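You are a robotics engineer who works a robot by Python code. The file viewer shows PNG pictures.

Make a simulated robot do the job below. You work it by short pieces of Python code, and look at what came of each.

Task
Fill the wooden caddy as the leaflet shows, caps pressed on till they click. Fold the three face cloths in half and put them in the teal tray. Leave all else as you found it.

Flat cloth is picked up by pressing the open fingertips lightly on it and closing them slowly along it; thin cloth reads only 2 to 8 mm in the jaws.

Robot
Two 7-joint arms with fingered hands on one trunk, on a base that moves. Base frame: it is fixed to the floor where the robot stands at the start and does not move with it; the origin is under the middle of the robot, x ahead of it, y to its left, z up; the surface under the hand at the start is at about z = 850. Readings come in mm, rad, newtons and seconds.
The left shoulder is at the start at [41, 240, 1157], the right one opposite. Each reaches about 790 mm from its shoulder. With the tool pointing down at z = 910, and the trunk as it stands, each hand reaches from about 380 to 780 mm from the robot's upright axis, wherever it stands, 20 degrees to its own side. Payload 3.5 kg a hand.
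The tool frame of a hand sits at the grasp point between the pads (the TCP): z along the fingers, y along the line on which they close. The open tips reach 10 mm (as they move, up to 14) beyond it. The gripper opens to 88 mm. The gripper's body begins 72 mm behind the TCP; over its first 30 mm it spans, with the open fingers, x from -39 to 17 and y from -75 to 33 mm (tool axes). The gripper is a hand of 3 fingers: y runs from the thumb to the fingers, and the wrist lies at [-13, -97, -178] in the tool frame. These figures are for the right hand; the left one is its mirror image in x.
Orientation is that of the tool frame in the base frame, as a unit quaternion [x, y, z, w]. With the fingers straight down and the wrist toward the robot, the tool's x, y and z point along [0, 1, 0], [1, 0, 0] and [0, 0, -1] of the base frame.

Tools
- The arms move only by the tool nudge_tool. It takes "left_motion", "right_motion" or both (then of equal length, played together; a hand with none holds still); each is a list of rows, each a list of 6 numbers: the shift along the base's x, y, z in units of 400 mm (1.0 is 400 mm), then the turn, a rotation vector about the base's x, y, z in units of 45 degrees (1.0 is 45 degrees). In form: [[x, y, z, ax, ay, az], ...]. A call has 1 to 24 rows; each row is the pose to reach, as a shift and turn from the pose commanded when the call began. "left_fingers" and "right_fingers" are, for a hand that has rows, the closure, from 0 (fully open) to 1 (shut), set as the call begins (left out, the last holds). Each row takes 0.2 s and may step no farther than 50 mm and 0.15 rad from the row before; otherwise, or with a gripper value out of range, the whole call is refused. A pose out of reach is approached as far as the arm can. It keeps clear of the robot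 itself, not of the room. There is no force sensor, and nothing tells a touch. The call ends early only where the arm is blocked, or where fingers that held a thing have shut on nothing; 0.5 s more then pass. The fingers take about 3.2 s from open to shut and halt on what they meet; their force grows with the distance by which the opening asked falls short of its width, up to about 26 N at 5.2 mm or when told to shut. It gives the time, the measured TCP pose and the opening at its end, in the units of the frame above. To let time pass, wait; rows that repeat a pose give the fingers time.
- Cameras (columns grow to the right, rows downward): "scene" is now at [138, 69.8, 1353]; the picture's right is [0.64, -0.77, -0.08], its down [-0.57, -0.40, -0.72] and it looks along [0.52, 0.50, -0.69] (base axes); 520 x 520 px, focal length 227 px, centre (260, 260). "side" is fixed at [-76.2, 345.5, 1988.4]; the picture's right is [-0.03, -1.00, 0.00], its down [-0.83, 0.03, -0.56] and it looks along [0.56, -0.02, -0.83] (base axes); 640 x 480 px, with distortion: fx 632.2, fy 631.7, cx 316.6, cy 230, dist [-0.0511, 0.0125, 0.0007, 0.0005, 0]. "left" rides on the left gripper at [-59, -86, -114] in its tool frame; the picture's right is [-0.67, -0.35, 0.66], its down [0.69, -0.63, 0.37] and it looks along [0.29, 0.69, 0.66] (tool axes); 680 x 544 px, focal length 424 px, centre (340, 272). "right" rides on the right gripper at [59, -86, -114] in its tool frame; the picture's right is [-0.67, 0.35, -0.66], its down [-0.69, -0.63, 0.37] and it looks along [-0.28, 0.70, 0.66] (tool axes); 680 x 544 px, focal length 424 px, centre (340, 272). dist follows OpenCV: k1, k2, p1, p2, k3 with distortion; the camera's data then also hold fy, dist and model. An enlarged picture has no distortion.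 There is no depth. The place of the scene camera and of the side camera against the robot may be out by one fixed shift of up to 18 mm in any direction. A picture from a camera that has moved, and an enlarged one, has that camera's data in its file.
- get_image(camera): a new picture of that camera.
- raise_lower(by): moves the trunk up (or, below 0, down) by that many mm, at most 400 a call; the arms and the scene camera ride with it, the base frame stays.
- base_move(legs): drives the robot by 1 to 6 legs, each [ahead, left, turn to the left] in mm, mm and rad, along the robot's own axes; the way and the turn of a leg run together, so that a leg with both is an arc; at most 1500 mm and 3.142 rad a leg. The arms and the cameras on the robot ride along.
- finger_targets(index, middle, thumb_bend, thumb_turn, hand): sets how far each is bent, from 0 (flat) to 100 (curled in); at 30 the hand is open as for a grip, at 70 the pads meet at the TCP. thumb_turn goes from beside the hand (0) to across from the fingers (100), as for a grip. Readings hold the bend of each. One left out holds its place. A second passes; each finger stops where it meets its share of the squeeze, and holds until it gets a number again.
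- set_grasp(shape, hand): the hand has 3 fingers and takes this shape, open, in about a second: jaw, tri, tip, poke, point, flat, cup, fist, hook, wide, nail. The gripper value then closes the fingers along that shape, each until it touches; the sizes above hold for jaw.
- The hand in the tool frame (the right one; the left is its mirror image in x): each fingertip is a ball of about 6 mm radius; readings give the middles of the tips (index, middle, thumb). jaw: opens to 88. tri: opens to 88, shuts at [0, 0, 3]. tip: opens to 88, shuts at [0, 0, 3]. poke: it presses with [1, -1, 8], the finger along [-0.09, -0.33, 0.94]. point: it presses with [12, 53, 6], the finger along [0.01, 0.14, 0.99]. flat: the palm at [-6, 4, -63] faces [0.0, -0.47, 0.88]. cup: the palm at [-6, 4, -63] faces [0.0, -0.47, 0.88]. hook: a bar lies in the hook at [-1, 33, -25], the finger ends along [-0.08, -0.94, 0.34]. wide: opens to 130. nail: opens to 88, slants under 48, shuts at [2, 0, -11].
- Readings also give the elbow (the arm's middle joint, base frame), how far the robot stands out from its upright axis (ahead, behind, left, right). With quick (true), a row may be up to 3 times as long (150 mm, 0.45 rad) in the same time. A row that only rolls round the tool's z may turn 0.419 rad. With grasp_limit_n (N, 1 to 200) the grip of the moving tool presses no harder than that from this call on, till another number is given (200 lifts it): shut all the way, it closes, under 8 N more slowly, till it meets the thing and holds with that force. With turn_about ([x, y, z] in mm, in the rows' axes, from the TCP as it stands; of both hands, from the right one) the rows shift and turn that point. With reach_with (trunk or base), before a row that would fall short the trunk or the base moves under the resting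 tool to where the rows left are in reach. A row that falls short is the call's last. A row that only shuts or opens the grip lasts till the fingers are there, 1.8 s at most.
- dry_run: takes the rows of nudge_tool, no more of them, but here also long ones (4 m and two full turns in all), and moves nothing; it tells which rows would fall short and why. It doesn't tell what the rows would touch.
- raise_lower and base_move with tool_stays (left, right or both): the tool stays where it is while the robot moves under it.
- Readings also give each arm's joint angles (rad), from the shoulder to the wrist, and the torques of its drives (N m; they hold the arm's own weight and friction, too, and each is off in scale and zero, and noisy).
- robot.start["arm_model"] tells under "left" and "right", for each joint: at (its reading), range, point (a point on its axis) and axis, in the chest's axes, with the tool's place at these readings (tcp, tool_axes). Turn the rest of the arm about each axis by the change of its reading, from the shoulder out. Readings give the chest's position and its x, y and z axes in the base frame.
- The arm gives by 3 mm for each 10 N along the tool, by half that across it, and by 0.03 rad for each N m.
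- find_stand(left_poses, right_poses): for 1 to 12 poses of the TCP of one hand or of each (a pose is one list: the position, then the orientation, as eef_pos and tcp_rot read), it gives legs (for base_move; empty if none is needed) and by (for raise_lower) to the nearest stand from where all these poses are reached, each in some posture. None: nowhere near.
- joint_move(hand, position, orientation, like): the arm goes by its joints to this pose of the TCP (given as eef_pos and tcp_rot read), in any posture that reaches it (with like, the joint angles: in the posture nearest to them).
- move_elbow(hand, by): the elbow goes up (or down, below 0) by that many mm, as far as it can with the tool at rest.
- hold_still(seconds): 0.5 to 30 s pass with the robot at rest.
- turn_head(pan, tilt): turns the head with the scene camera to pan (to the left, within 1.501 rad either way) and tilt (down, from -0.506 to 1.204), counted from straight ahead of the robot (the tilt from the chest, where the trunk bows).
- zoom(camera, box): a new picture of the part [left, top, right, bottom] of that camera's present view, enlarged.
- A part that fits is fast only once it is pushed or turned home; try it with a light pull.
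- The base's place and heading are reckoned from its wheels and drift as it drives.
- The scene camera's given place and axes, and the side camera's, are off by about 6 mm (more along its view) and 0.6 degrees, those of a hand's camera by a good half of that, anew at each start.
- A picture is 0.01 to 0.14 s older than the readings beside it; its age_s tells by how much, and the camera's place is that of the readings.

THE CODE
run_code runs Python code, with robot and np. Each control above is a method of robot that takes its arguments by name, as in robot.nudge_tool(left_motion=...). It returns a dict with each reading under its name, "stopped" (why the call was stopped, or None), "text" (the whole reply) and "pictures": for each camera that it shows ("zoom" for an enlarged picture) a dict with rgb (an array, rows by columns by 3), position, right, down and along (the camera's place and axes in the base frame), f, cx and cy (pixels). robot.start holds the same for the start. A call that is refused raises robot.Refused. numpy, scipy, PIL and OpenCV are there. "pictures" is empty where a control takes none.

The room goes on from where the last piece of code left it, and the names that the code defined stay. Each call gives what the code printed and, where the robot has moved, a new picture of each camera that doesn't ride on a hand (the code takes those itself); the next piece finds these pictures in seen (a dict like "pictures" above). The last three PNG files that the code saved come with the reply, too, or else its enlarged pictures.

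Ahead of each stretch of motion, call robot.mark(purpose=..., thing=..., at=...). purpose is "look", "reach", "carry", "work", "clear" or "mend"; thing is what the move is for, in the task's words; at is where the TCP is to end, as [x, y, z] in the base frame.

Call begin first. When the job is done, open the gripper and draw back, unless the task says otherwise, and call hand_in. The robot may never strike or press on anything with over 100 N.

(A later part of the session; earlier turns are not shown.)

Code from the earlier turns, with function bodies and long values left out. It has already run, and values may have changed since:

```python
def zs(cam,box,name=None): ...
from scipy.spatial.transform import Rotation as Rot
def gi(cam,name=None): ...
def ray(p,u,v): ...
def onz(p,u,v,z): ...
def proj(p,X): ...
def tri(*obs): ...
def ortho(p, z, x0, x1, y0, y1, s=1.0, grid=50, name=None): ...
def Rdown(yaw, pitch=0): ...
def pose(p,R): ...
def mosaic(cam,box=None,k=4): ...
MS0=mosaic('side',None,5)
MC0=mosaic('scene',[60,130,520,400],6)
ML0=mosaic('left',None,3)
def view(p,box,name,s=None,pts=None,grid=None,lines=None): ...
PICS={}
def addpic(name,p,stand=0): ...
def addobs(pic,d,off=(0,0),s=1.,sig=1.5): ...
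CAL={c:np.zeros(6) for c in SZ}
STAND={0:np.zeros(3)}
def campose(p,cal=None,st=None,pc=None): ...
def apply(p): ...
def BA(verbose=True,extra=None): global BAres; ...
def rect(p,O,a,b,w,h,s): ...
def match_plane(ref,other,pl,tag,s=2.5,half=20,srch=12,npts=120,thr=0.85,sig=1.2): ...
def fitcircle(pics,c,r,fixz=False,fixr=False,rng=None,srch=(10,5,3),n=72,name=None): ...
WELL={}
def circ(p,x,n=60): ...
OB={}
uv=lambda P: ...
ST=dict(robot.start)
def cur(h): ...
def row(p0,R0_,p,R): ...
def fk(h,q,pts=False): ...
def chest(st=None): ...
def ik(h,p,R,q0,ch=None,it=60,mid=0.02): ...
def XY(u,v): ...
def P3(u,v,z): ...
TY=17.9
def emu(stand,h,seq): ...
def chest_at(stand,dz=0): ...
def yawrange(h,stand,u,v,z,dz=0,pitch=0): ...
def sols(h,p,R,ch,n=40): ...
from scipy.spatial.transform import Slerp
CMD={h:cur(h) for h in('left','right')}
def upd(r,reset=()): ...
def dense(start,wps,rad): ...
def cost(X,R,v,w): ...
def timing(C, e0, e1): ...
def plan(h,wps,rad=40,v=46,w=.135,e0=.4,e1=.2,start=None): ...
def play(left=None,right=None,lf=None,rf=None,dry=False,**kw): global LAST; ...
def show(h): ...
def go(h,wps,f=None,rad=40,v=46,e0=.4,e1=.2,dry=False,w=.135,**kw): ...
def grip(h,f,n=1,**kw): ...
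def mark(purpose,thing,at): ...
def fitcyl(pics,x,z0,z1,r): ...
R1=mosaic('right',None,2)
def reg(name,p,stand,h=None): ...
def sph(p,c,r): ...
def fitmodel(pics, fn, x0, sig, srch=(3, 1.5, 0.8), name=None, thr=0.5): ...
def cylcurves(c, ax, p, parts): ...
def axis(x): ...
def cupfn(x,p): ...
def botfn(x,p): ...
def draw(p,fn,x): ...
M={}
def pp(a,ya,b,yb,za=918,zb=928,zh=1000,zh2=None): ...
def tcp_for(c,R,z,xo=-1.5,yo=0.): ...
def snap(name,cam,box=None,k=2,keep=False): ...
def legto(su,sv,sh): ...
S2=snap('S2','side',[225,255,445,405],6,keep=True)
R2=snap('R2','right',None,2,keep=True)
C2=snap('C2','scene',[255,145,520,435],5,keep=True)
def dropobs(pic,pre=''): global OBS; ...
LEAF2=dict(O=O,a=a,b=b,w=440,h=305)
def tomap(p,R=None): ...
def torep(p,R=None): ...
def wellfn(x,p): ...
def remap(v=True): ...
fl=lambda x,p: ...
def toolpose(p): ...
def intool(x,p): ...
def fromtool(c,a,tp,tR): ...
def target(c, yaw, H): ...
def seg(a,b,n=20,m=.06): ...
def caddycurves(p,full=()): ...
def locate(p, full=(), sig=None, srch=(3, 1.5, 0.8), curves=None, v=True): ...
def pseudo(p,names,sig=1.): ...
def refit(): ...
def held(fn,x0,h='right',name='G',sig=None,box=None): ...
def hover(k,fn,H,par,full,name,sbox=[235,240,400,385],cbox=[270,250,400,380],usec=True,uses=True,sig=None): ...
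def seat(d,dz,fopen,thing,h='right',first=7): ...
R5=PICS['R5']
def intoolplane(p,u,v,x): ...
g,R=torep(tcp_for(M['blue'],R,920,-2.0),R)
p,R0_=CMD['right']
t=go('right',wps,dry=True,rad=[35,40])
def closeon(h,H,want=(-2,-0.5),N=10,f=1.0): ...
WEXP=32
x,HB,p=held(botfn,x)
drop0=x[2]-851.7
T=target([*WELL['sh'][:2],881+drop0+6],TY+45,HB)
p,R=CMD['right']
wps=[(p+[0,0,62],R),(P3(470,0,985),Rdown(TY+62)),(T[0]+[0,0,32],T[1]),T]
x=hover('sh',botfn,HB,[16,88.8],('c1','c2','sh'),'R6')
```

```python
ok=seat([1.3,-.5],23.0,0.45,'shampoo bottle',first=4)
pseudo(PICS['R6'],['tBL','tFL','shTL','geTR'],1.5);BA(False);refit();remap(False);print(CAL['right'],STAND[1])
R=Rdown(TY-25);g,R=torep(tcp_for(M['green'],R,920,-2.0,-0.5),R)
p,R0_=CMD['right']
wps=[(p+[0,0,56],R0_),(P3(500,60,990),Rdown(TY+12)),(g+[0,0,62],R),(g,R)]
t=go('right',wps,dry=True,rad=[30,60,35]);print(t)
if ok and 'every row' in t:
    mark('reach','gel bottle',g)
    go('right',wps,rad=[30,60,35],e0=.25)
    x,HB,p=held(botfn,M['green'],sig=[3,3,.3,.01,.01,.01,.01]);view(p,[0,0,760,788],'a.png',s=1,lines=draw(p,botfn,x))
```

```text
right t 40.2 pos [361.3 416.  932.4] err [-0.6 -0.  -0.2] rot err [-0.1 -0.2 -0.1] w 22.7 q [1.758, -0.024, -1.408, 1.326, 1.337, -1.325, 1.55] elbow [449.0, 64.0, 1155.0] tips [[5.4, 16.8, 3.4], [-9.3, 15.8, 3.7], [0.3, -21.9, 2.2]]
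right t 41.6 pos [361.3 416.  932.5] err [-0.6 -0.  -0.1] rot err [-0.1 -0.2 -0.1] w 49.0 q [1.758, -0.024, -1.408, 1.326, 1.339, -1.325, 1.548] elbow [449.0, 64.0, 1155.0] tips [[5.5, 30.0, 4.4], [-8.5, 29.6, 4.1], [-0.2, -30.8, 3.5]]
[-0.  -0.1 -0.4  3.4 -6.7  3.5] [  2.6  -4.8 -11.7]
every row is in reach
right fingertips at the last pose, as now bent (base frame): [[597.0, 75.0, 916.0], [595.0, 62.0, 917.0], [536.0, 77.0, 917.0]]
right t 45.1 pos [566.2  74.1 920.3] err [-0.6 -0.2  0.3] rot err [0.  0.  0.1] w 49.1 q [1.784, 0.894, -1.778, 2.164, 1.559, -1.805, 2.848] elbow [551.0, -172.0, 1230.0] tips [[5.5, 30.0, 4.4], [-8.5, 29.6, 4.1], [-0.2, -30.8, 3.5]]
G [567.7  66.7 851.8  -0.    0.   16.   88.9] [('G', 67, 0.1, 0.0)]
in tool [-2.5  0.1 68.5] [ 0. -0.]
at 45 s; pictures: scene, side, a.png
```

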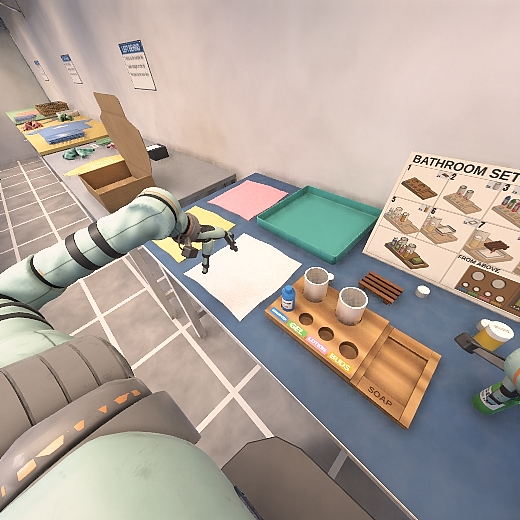

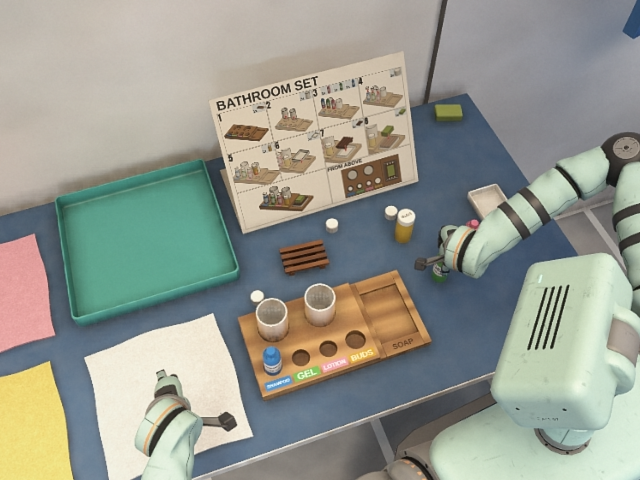

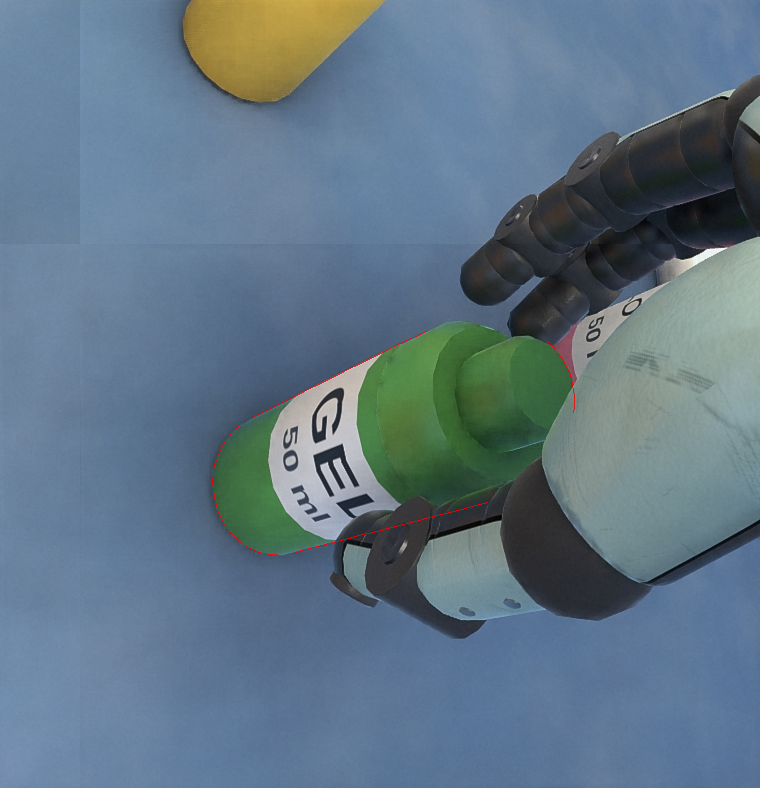

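```python
closeon('right',HB,want=(-2.3,-.3),N=9)
x,HB,p=held(botfn,x);drop0=x[2]-851.7
T=target([*WELL['ge'][:2],881+drop0+6],TY+34,HB);p,R=CMD['right']
wps=[(p+[0,0,62],R),(P3(478,50,987),Rdown(TY+12)),(T[0]+[0,0,32],T[1]),T]
t=go('right',wps,rad=[35,60,25],dry=True);print(t);assert 'every row' in t and ST['right_gripper_width']>18
mark('carry','gel bottle',T[0]-[0,0,24])
go('right',wps,rad=[35,60,25],e0=.2)
x=hover('ge',botfn,HB,[16,88.8],('c1','c2','sh','ge'),'R7')
```

```text
right t 46.7 pos [566.4  74.2 920.5] err [-0.4 -0.1  0.5] rot err [0.  0.  0.1] w 24.5 q [1.784, 0.894, -1.777, 2.164, 1.559, -1.805, 2.848] elbow [551.0, -172.0, 1230.0] tips [[5.2, 16.7, 3.8], [-10.4, 18.8, 2.7], [0.2, -20.8, 3.4]]
G [568.3  66.3 851.5   0.7  -0.6  16.   88.9] [('G', 64, 0.06, -0.02)]
in tool [-2.9  0.5 69. ] [-0.5  0.8]
every row is in reach
right fingertips at the last pose, as now bent (base frame): [[381.0, 379.0, 952.0], [393.0, 370.0, 953.0], [362.0, 345.0, 952.0]]
right t 50.0 pos [373.9 362.6 955.7] err [-1.   0.2 -0.1] rot err [-0.  0. -0.] w 24.2 q [1.819, 0.131, -1.442, 1.618, 1.391, -1.529, 1.946] elbow [477.0, 37.0, 1186.0] tips [[6.6, 16.7, 4.1], [-9.1, 18.2, 3.3], [0.2, -20.8, 3.4]]
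R7 [ 0.3  0.   0.2  2.  -0.   0.2] [('R7', 228, 0.08, -0.01)]
Cx [ 0.  -0.   0.  -1.4  0.2 -0.5] [('Cx', 325, 0.12, 0.01)]
hand [381.3 358.2 886.9   0.1  -0.   16.   88.8] [('R7', 67, 0.05, 0.0)]
all [381.3 358.1 887.    0.1  -0.1  16.   88.8] [('R7', 64, 0.08, -0.04), ('Sx', 68, 0.11, 0.02), ('Cx', 60, 0.12, 0.01)]
off hand [-2.3 -0.5] all [-2.3 -0.6] z 886.9972914087082
at 50 s; pictures: scene, side, a.png, b.png, c.png
```

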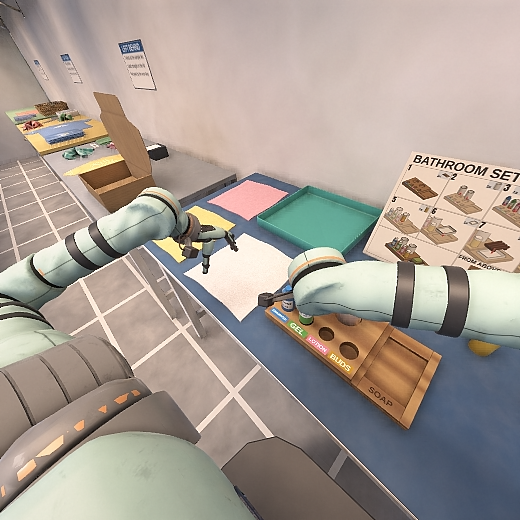

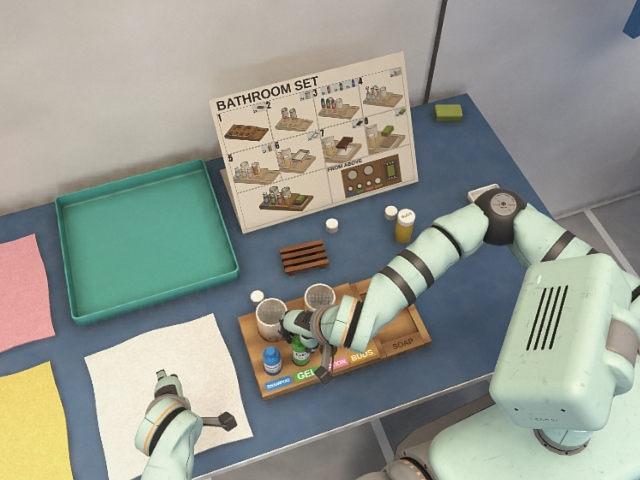

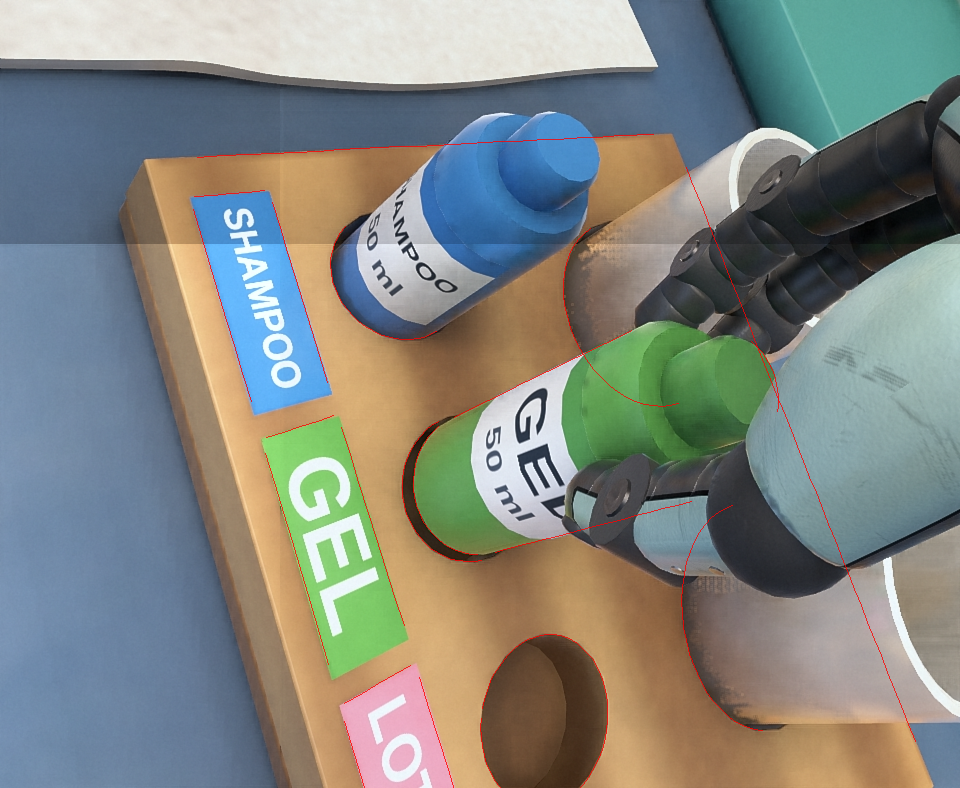

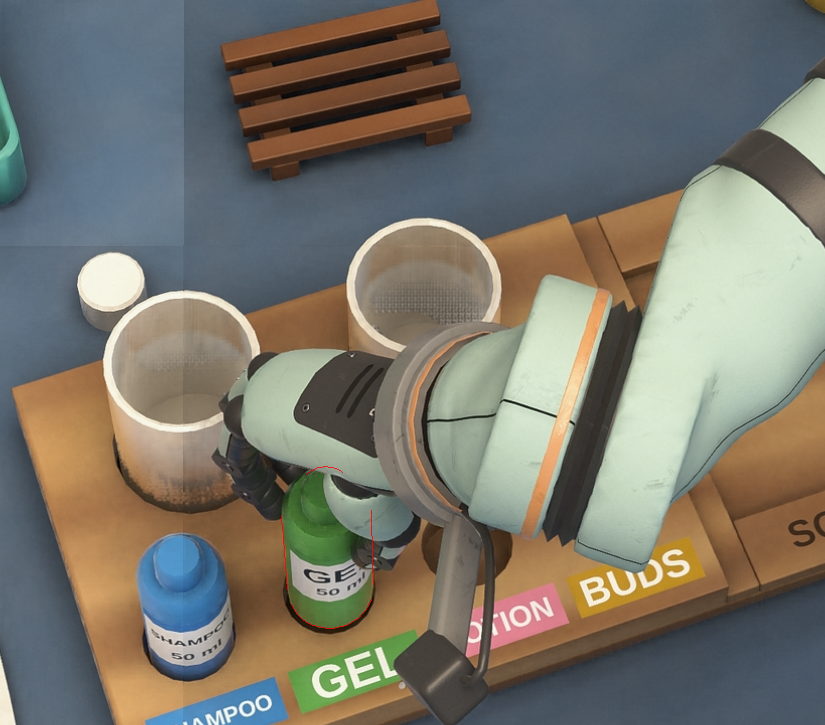

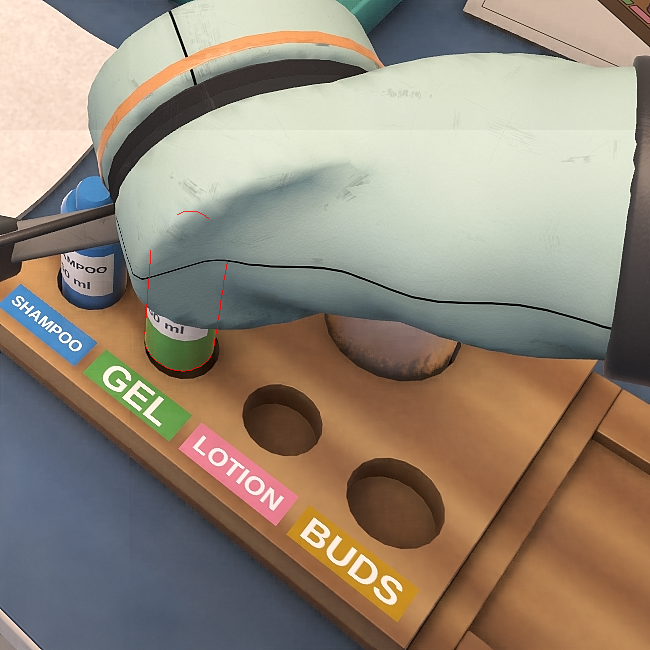

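```python
ok=seat([2.1,.6],23.7,0.46,'gel bottle',first=3)
pseudo(PICS['R7'],['tBL','tFL','shTL','geTR'],1.5);BA(False);refit();remap(False)
p,R0_=CMD['right']
for yw in(-40,-33,-25,-15):
    R=Rdown(TY+yw);g,R=torep(tcp_for(M['pink'],R,920,-2.0,-0.5),R)
    wps=[(p+[0,0,56],R0_),(P3(520,10,990),Rdown(TY+5)),(g+[0,0,62],R),(g,R)]
    t=go('right',wps,dry=True,rad=[30,60,35]);print(yw,t[:200])
    if 'every row' in t: break
if ok and 'every row' in t:
    mark('reach','lotion bottle',g)
    go('right',wps,rad=[30,60,35],e0=.25)
    x,HB,p=held(botfn,M['pink'],sig=[3,3,.3,.01,.01,.01,.01]);view(p,[0,0,760,788],'a.png',s=1,lines=draw(p,botfn,x))
```

```text
right t 51.2 pos [375.9 363.3 932.4] err [-1.1  0.3  0.3] rot err [-0.  0. -0.] w 23.8 q [1.775, 0.113, -1.475, 1.599, 1.332, -1.501, 1.946] elbow [476.0, 38.0, 1170.0] tips [[6.6, 16.7, 4.1], [-9.1, 18.2, 3.3], [0.2, -20.8, 3.4]]
right t 52.7 pos [376.5 363.  932.2] err [-0.5  0.   0.1] rot err [-0.  0. -0.] w 49.0 q [1.773, 0.113, -1.475, 1.599, 1.332, -1.501, 1.944] elbow [477.0, 38.0, 1170.0] tips [[5.5, 29.5, 4.0], [-9.4, 29.9, 3.5], [0.3, -31.3, 3.1]]
-40 every row is in reach
right fingertips at the last pose, as now bent (base frame): [[669.0, -1.0, 916.0], [664.0, -14.0, 917.0], [611.0, 16.0, 917.0]]
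right t 56.2 pos [639.8   5.1 920.5] err [-0.3 -0.2  0.5] rot err [-0.  -0.2 -0.2] w 49.3 q [1.707, 1.082, -1.756, 2.046, 1.578, -1.794, 2.786] elbow [545.0, -232.0, 1223.0] tips [[5.5, 29.5, 4.0], [-9.4, 29.9, 3.5], [0.3, -31.3, 3.1]]
G [639.4  -3.  852.   -0.    0.   16.   89. ] [('G', 68, 0.08, -0.03)]
in tool [-2.6 -0.5 68.5] [0.  0.1]
at 56 s; pictures: scene, side, a.png
```

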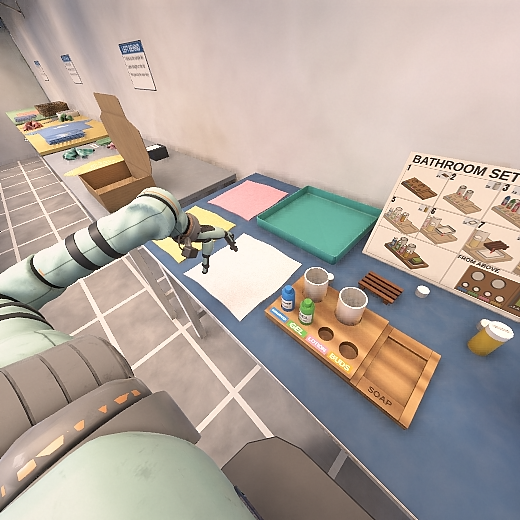

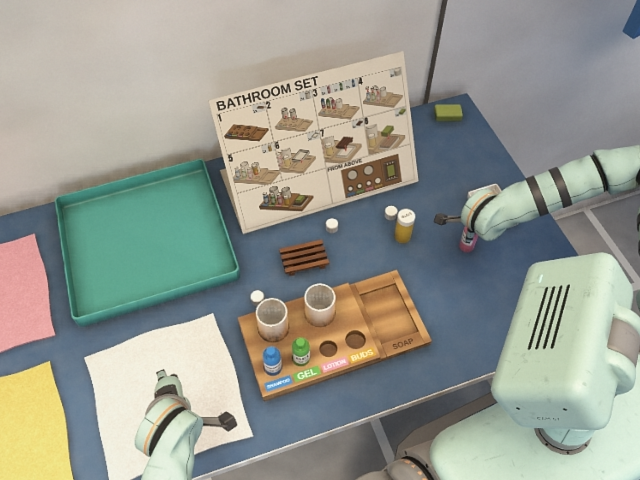

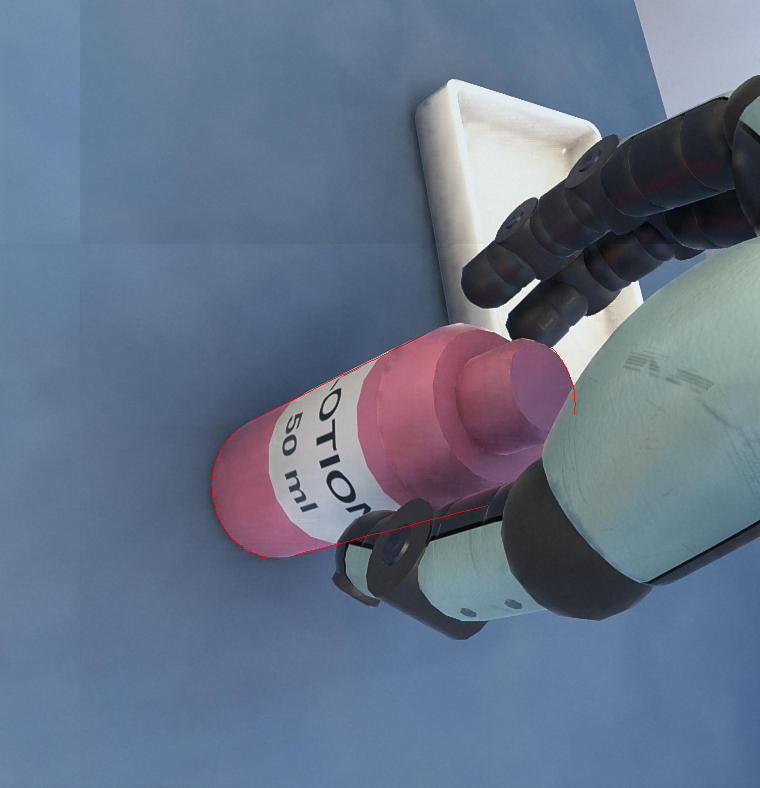

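```python
closeon('right',HB,want=(-2.3,-.5),N=9)
x,HB,p=held(botfn,x);drop0=x[2]-851.7
T=target([WELL['lo'][0]+1.3,WELL['lo'][1],881+drop0+6],TY+43,HB);p,R=CMD['right']
wps=[(p+[0,0,62],R),(P3(480,20,987),Rdown(TY+15)),(T[0]+[0,0,32],T[1]),T]
t=go('right',wps,rad=[35,60,25],dry=True);print(t);assert 'every row' in t and ST['right_gripper_width']>18
mark('carry','lotion bottle',T[0]-[0,0,24])
go('right',wps,rad=[35,60,25],e0=.2)
x=hover('lo',botfn,HB,[16,88.8],('c1','c2','sh','ge','lo'),'R8',usec=False)
```

```text
right t 57.8 pos [639.6   5.2 920.5] err [-0.5 -0.1  0.5] rot err [-0.  -0.2 -0.2] w 24.2 q [1.705, 1.084, -1.756, 2.047, 1.578, -1.794, 2.786] elbow [545.0, -232.0, 1223.0] tips [[5.0, 16.0, 4.5], [-8.8, 17.4, 2.9], [-1.0, -22.1, 3.7]]
G [639.2  -3.5 852.2   0.1   0.3  16.   89. ] [('G', 66, 0.07, -0.02)]
in tool [-3.1 -0.3 68.3] [0.4 0.1]
every row is in reach
right fingertips at the last pose, as now bent (base frame): [[398.0, 327.0, 952.0], [410.0, 321.0, 953.0], [384.0, 291.0, 953.0]]
right t 61.4 pos [393.8 310.3 956.1] err [-1.1 -0.2  0.3] rot err [-0.  -0.2  0.1] w 23.7 q [1.723, 0.344, -1.417, 1.857, 1.335, -1.454, 1.78] elbow [518.0, -19.0, 1178.0] tips [[5.0, 16.0, 4.5], [-8.8, 16.3, 2.8], [-1.0, -22.1, 3.7]]
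R8 [ 0.1  0.3  0.1  0.8 -2.9 -1. ] [('R8', 261, 0.11, 0.0)]
hand [399.  304.7 887.9   1.2  -0.1  16.   88.8] [('R8', 67, 0.09, 0.01)]
all [398.9 304.7 888.3   1.   -0.4  16.   88.8] [('R8', 69, 0.08, 0.03), ('Sx', 70, 0.09, 0.01)]
off hand [-1.4 -1.4] all [-1.5 -1.4] z 888.3046142328217
at 61 s; pictures: scene, side, a.png, b.png
```

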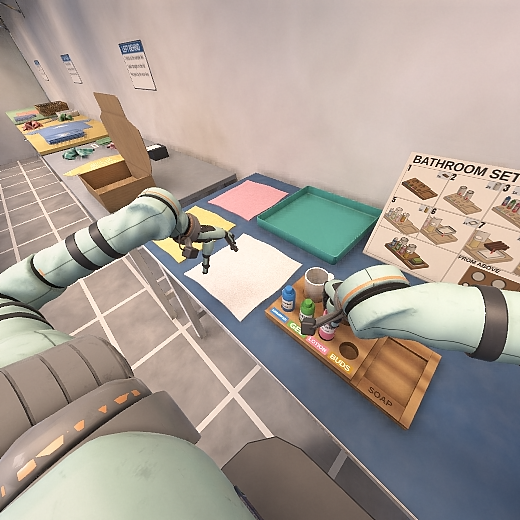

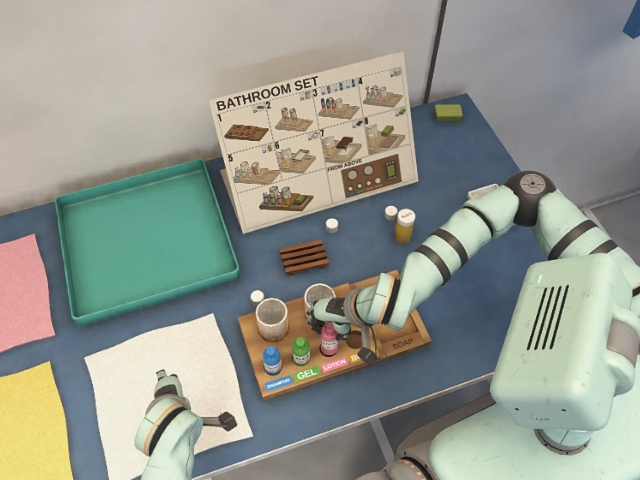

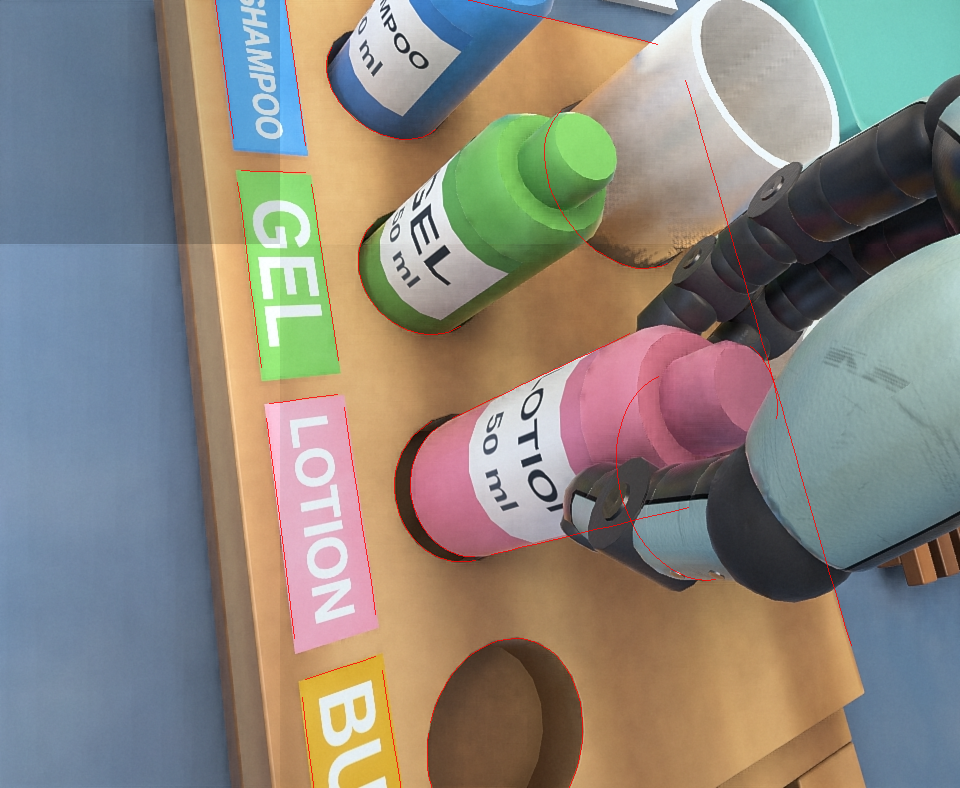

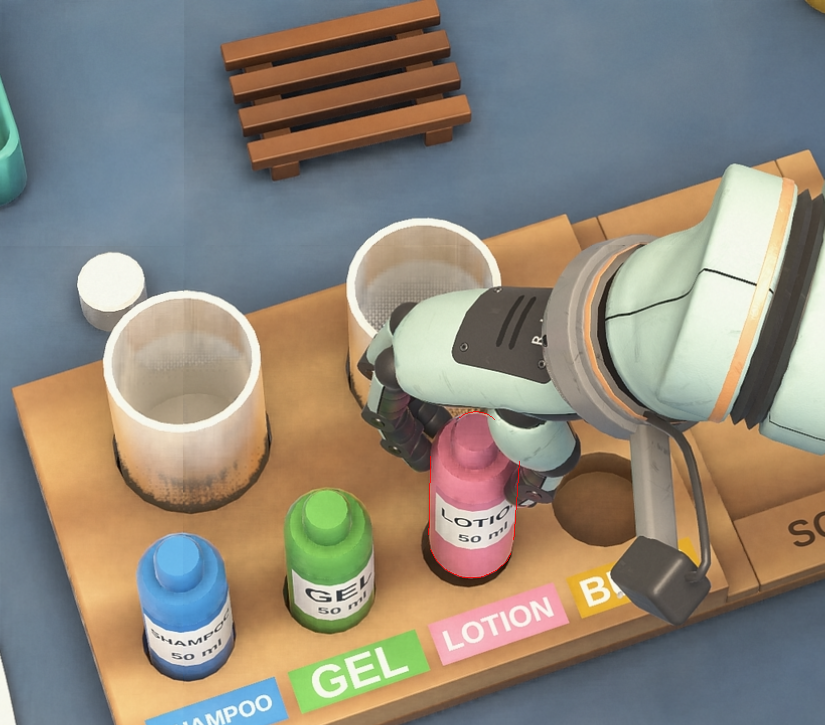

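```python
ok=seat([1.3,1.4],24.7,0.46,'lotion bottle',first=4)
pseudo(PICS['R8'],['tBL','tFL','shTL','geTR','buTR'],1.5);BA(False);remap(False)
def capfn(x,p): return cylcurves(x[:3],axis(x),p,[('arc',x[6]-.6,x[5]-.2,95,265),('side',2,x[6]-2,x[5]),('arc',0,x[5],-75,75)])
for k,ps in(('cap1',[MS0,MC0,ML0,S2]),('cap2',[MS0,MC0,ML0,R2,C2]),('cap3',[MS0,R1])):
    M[k]=fitmodel(ps,capfn,[*OB[k][:2],851.7,0,0,13.5,18],[3,3,2,.01,.01,1,2],name=k,srch=(2,1,.7))
view(R2,[400,400,580,550],'a.png',s=4,lines=draw(R2,capfn,M['cap2']))
p,R0_=CMD['right'];R=Rdown(TY+55);g,R=torep(tcp_for(M['cap3'],R,866,-2.3,-0.5),R)
wR=[(p+[0,0,56],R0_),(P3(640,-10,985),Rdown(TY+50)),(g+[0,0,85],R),(g,R)]
print(go('right',wR,dry=True,rad=[30,60,40]))
pl,Rl0=CMD['left'];print(uv(pl),pl)
for yw in(-70,-80,-90):
    Rl=Rdown(TY+yw);gl,Rl=torep(tcp_for(M['cap1'],Rl,866,2.3,-0.5),Rl)
    wL=[(P3(600,400,985),Rdown(TY+yw*.7)),(gl+[0,0,100],Rl),(gl,Rl)]
    print(yw,go('left',wL,dry=True,rad=[60,40]))
```

```text
right t 62.8 pos [395.5 312.1 932.2] err [-0.7  0.2  1.1] rot err [-0.  -0.2 -0.1] w 23.7 q [1.674, 0.323, -1.449, 1.833, 1.265, -1.429, 1.773] elbow [517.0, -18.0, 1160.0] tips [[5.0, 16.0, 4.5], [-8.8, 16.3, 2.8], [-1.0, -22.1, 3.7]]
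right t 64.1 pos [395.9 311.9 931.1] err [-0.3 -0.  -0. ] rot err [-0.  -0.2 -0.1] w 47.0 q [1.672, 0.323, -1.45, 1.833, 1.264, -1.428, 1.773] elbow [517.0, -18.0, 1159.0] tips [[5.1, 29.2, 4.2], [-10.0, 30.1, 3.2], [0.3, -30.6, 3.3]]
cap1 [523.9 444.6 851.6   0.    0.   13.5  18.2] [('S0', 89, 0.01, -0.0), ('C0', 80, 0.13, -0.01), ('L0', 78, 0.06, -0.05), ('S2', 89, 0.08, -0.0)]
cap2 [697.4 285.6 851.7  -0.    0.   13.5  18.4] [('S0', 89, 0.02, -0.0), ('C0', 89, 0.14, -0.0), ('L0', 89, 0.09, 0.08), ('R2', 89, 0.01, -0.01), ('C2', 89, 0.01, -0.01)]
cap3 [727.4 153.2 851.7  -0.    0.   13.6  18.4] [('S0', 89, 0.06, 0.0), ('R1', 65, 0.17, 0.14)]
every row is in reach
right fingertips at the last pose, as now bent (base frame): [[726.0, 190.0, 862.0], [740.0, 187.0, 863.0], [713.0, 131.0, 863.0]]
[410.3 452.9] [251.1 557.2 979.1]
-70 every row is in reach
left fingertips at the last pose, as now bent (base frame): [[542.0, 404.0, 866.0], [554.0, 412.0, 865.0], [484.0, 485.0, 867.0]]
-80 every row is in reach
left fingertips at the last pose, as now bent (base frame): [[534.0, 401.0, 866.0], [547.0, 407.0, 865.0], [491.0, 490.0, 867.0]]
-90 every row is in reach
left fingertips at the last pose, as now bent (base frame): [[526.0, 398.0, 866.0], [539.0, 402.0, 865.0], [499.0, 494.0, 867.0]]
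at 64 s; pictures: scene, side, a.png
```

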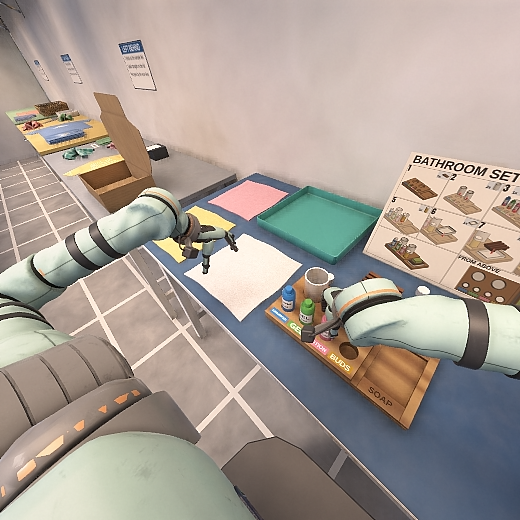

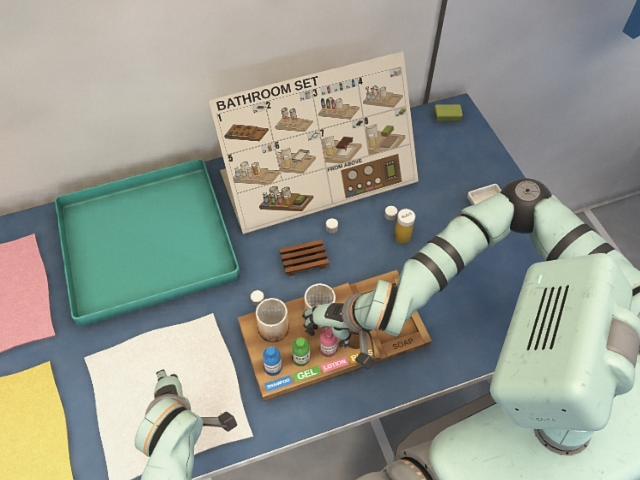

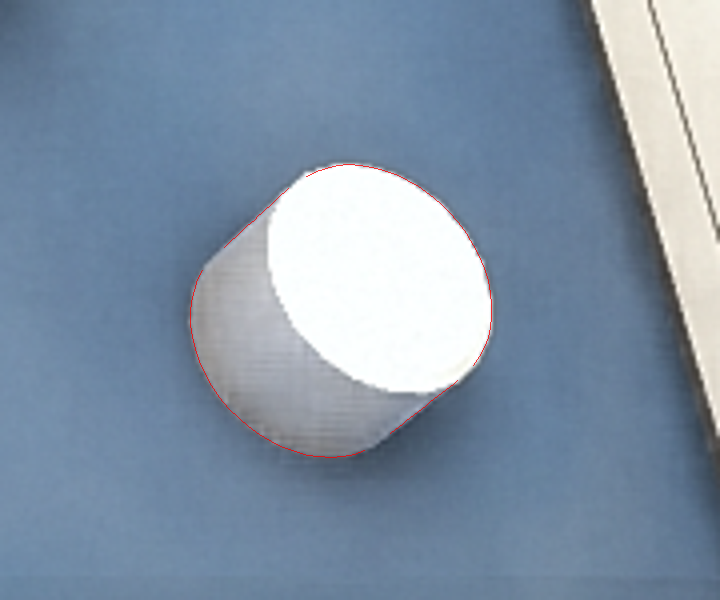

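```python
def stretch(s,n,start):
    if len(s)==n: return s
    P=np.array([start[0]]+[a[0] for a in s]);sl=Slerp(np.arange(len(P)),Rot.concatenate([start[1]]+[a[1] for a in s]));t=np.linspace(0,len(s),n+1)[1:]
    return [(np.array([np.interp(a,np.arange(len(P)),P[:,j]) for j in range(3)]),sl(min(a,len(s)))) for a in t]
def both(sl_,sr_,**kw):
    n=max(len(sl_),len(sr_));r=play(left=stretch(sl_,n,CMD['left']),right=stretch(sr_,n,CMD['right']),**kw)
    if not kw.get('dry'): show('left');show('right')
    return r
Rl=Rdown(TY-85);gl,Rl=torep(tcp_for(M['cap1'],Rl,867,2.3,-0.5),Rl)
wL=[(P3(600,400,985),Rdown(TY-62)),(gl+[0,0,100],Rl),(gl,Rl)]
sL=plan('left',wL,[60,40]);sR=plan('right',wR,[30,60,40],e0=.25);print(len(sL),len(sR))
t=both(sL,sR,dry=True);print(t);assert 'every row' in t
mark('reach','caps',g)
both(sL,sR,lf=0.44)
xr,HR,p=held(capfn,M['cap3'],sig=[3,3,.3,.01,.01,.01,.01]);view(p,[0,0,760,788],'a.png',s=1,lines=draw(p,capfn,xr))
L3=snap('L3','left',None,2,keep=True);xl=fitmodel([L3],capfn,M['cap1'],[4,4,.3,.01,.01,.01,.01],srch=(4,2,1),name='left');print(intool(xl,L3));view(L3,[0,0,1360,1088],'b.png',s=1,lines=draw(L3,capfn,xl))
```

```text
17 14
every row is in reach
left fingertips at the last pose, as now bent (base frame): [[530.0, 399.0, 867.0], [543.0, 404.0, 866.0], [495.0, 492.0, 868.0]]
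right fingertips at the last pose, as now bent (base frame): [[726.0, 190.0, 862.0], [740.0, 187.0, 863.0], [713.0, 131.0, 863.0]]
left t 68.6 pos [514.9 446.1 869.2] err [-1.  -1.5  2.2] rot err [-0.2  0.2  0.2] w 49.9 q [0.925, 0.737, -0.469, 1.197, 2.114, -1.81, -0.642] elbow [202.0, 492.0, 1023.0] tips [[-5.3, 31.0, 3.7], [8.6, 30.4, 2.6], [-0.4, -31.5, 3.7]]
right t 68.6 pos [722.7 160.7 865.8] err [ 0.1 -0.4 -0.2] rot err [ 0.1 -0.1 -0.1] w 47.0 q [1.269, 0.744, -1.15, 1.185, 1.766, -0.934, -0.017] elbow [547.0, -175.0, 1091.0] tips [[5.1, 29.2, 4.2], [-10.0, 30.1, 3.2], [0.3, -30.6, 3.3]]
G [726.8 154.  851.3  -0.    0.   13.5  18.4] [('G', 60, 0.05, -0.02)]
in tool [-1.3  0.4 14.5] [-0.1  0.1]
left [523.5 444.3 851.9   0.    0.   13.5  18.2] [('L3', 81, 0.04, 0.02)]
(array([ 3.4, -1.4, 17.3]), array([-0.,  0., -1.]))
at 69 s; pictures: scene, side, a.png, b.png
```

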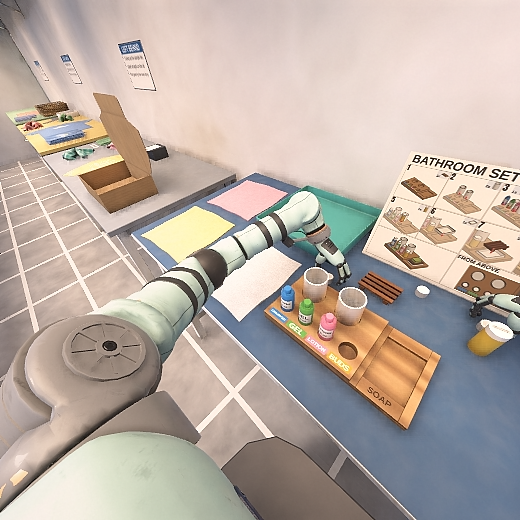

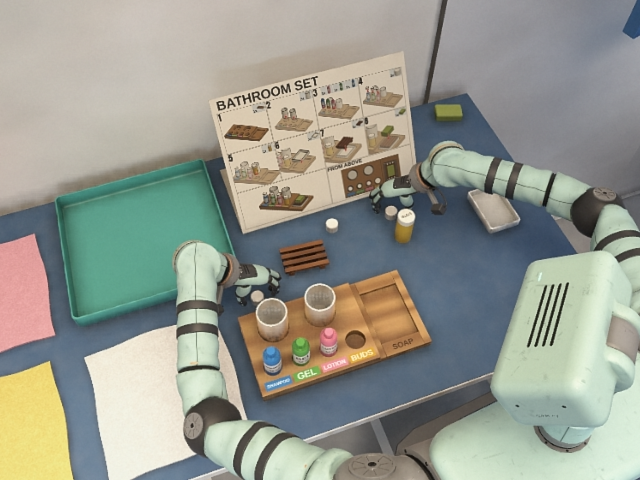

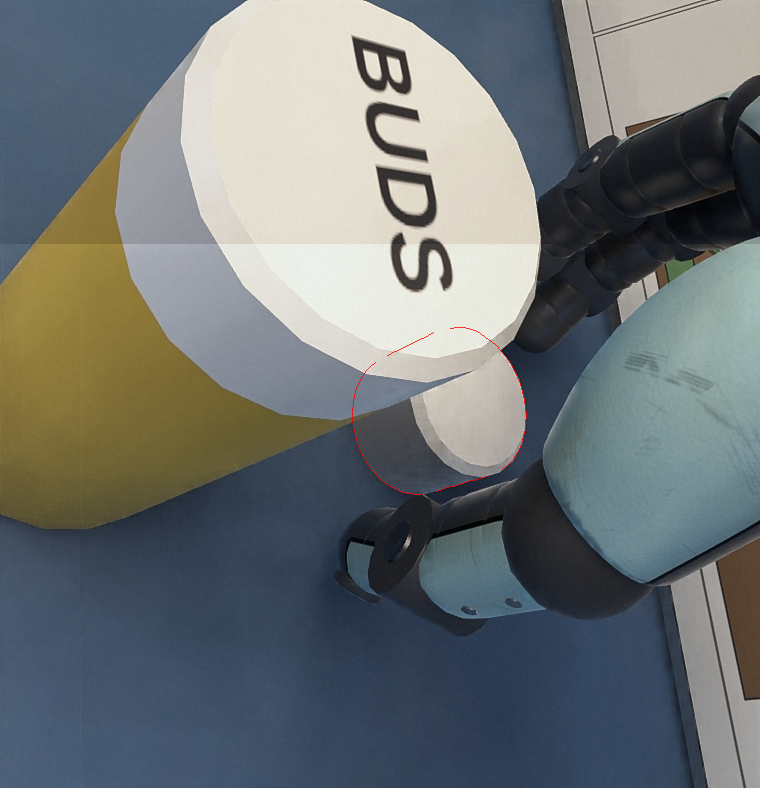

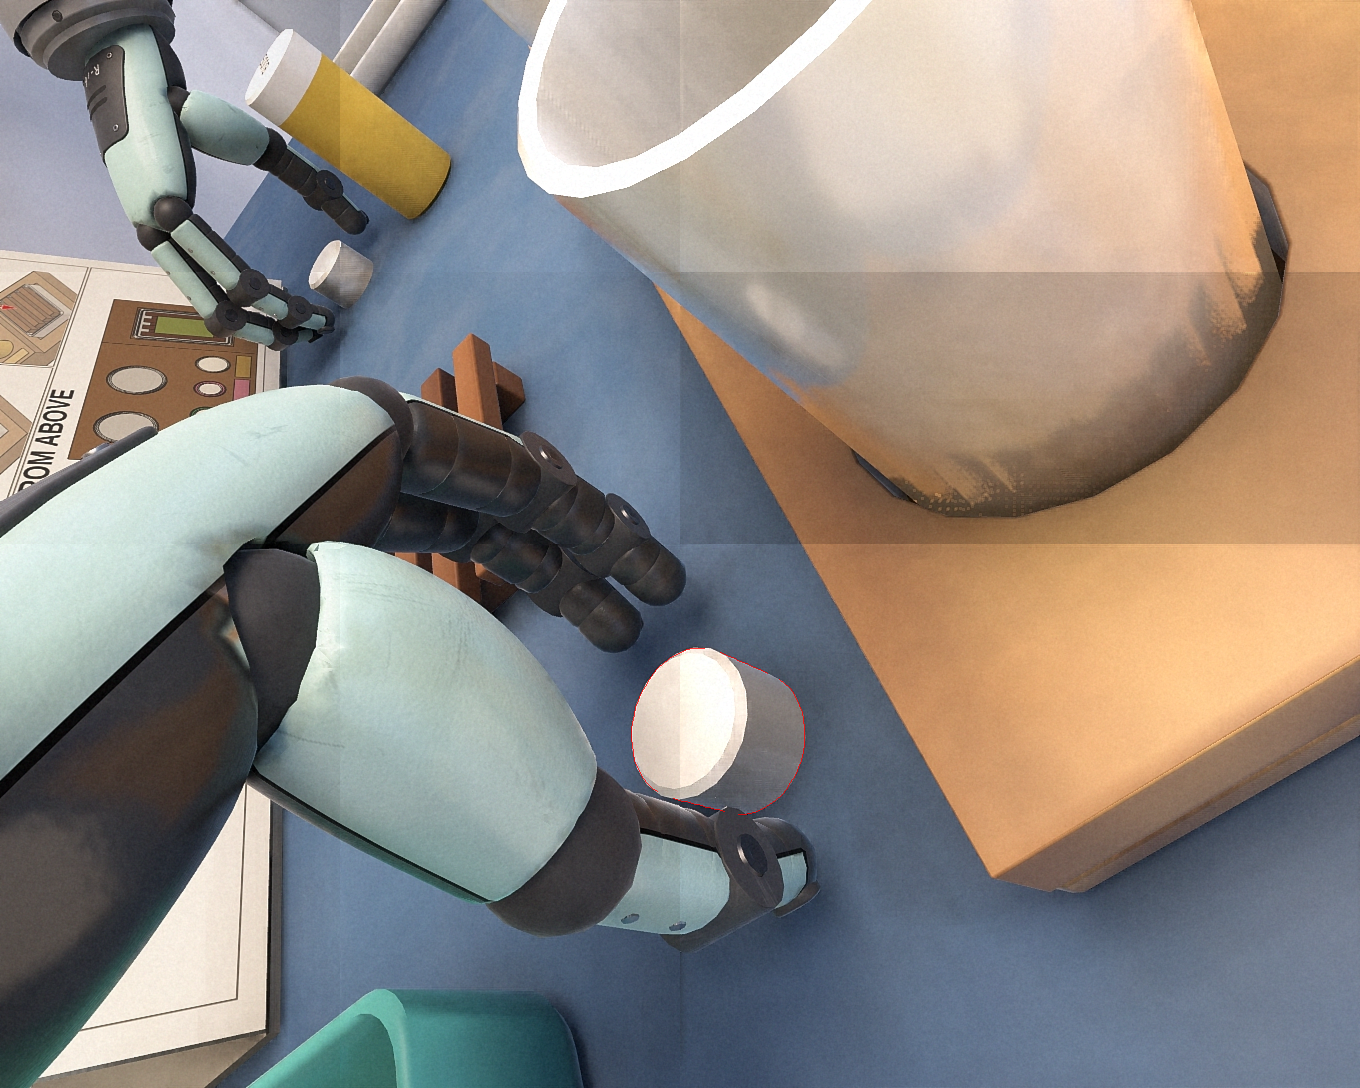

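```python
addobs('L3',dict(tBL=(993,877)),sig=2);print(match_plane('S0','L3',LEAF2,'lg',thr=.85,srch=14));BA(False);print(CAL['left'])
xl=fitmodel([L3],capfn,M['cap1'],[4,4,.3,.01,.01,.01,.01],name='left');HL=intool(xl,L3);print(HL)
CMD['left']=cur('left')
pl,Rl=CMD['left'];pr,Rr=CMD['right']
pl2=pl+Rl.apply([HL[0][0]-2.0,HL[0][1]+.5,HL[0][2]-14.3]);pr2=pr+Rr.apply([HR[0][0]+2.0,HR[0][1]+.5,0])
play(left=[(pl2,Rl)]*2,right=[(pr2,Rr)]*2,lf=1,rf=1,grasp_limit_n=14)
play(left=[CMD['left']],right=[CMD['right']],lf=1,rf=1,grasp_limit_n=14);show('left');show('right')
xr,HR,p=held(capfn,xr,sig=[3,3,.3,2,2,.01,.01]);view(p,[200,200,760,700],'a.png',s=1.5,lines=draw(p,capfn,xr))
xl,HL,p=held(capfn,xl,h='left',sig=[3,3,.3,2,2,.01,.01]);view(p,[0,200,560,700],'b.png',s=1.5,lines=draw(p,capfn,xl))
S4=snap('S4','side',[235,260,380,400],6);C4=snap('C4','scene',[260,255,400,380],6);locate(C4,full=('c1','c2','sh','ge','lo'))
def botfn2(x,p): return cylcurves(x[:3],axis(x),p,[('side',20,70,x[5]),('arc',x[6]-.7,9,110,250),('side',78,86,9)])
BT={}
for k in('sh','ge','lo'): BT[k]=fitmodel([S4,C4],botfn2,[*WELL[k][:2],863.2,0,0,16,88.8],[2,2,2,1,1,.01,.01],name=k)
view(C4,[0,0,840,750],'c.png',s=1.2,lines=sum([draw(C4,botfn2,BT[k]) for k in BT],[]))
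```

```text
11
[ 1.9 -1.1  0.2 -0.4  6.4 10.4]
left [524.1 444.7 851.7   0.    0.   13.5  18.2] [('L3', 87, 0.03, 0.02)]
(array([ 3.7, -1.5, 17.3]), array([-0.,  0., -1.]))
left t 70.4 pos [516.2 447.8 866.4] err [0.1 0.1 0.2] rot err [0. 0. 0.] w 20.5 q [0.929, 0.73, -0.469, 1.18, 2.108, -1.81, -0.656] elbow [204.0, 491.0, 1023.0] tips [[-5.0, 15.0, 3.1], [8.9, 14.3, 2.7], [-0.9, -16.6, 2.1]]
right t 70.4 pos [722.1 161.5 865.4] err [-0.1 -0.7 -0.6] rot err [ 0.1 -0.1 -0.1] w 17.4 q [1.269, 0.742, -1.15, 1.185, 1.765, -0.934, -0.016] elbow [547.0, -175.0, 1091.0] tips [[5.6, 12.9, 4.5], [-9.4, 13.7, 2.9], [-0.1, -16.9, 1.4]]
G [728.1 154.6 851.4  -2.5  -1.   13.5  18.4] [('G', 49, 0.17, -0.0)]
in tool [-3.   0.7 14. ] [ 2.  -1.6]
G [525.5 443.8 853.1   0.    2.3  13.5  18.2] [('G', 82, 0.07, 0.02)]
in tool [ 2.8  0.9 13.3] [ 0.7 -2. ]
C4 [ 0.   0.3 -0.   0.4 -1.   0.3] [('C4', 327, 0.1, -0.0)]
sh [367.4 410.9 863.2   0.4   0.2  16.   88.8] [('S4', 89, 0.14, 0.02), ('C4', 95, 0.08, 0.0)]
ge [383.1 358.1 862.9   0.7   0.2  16.   88.8] [('S4', 93, 0.1, 0.02), ('C4', 95, 0.1, -0.01)]
lo [402.3 307.4 865.3  -1.1  -1.4  16.   88.8] [('S4', 87, 0.17, -0.02), ('C4', 88, 0.17, 0.01)]
at 70 s; pictures: scene, side, a.png, b.png, c.png
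```

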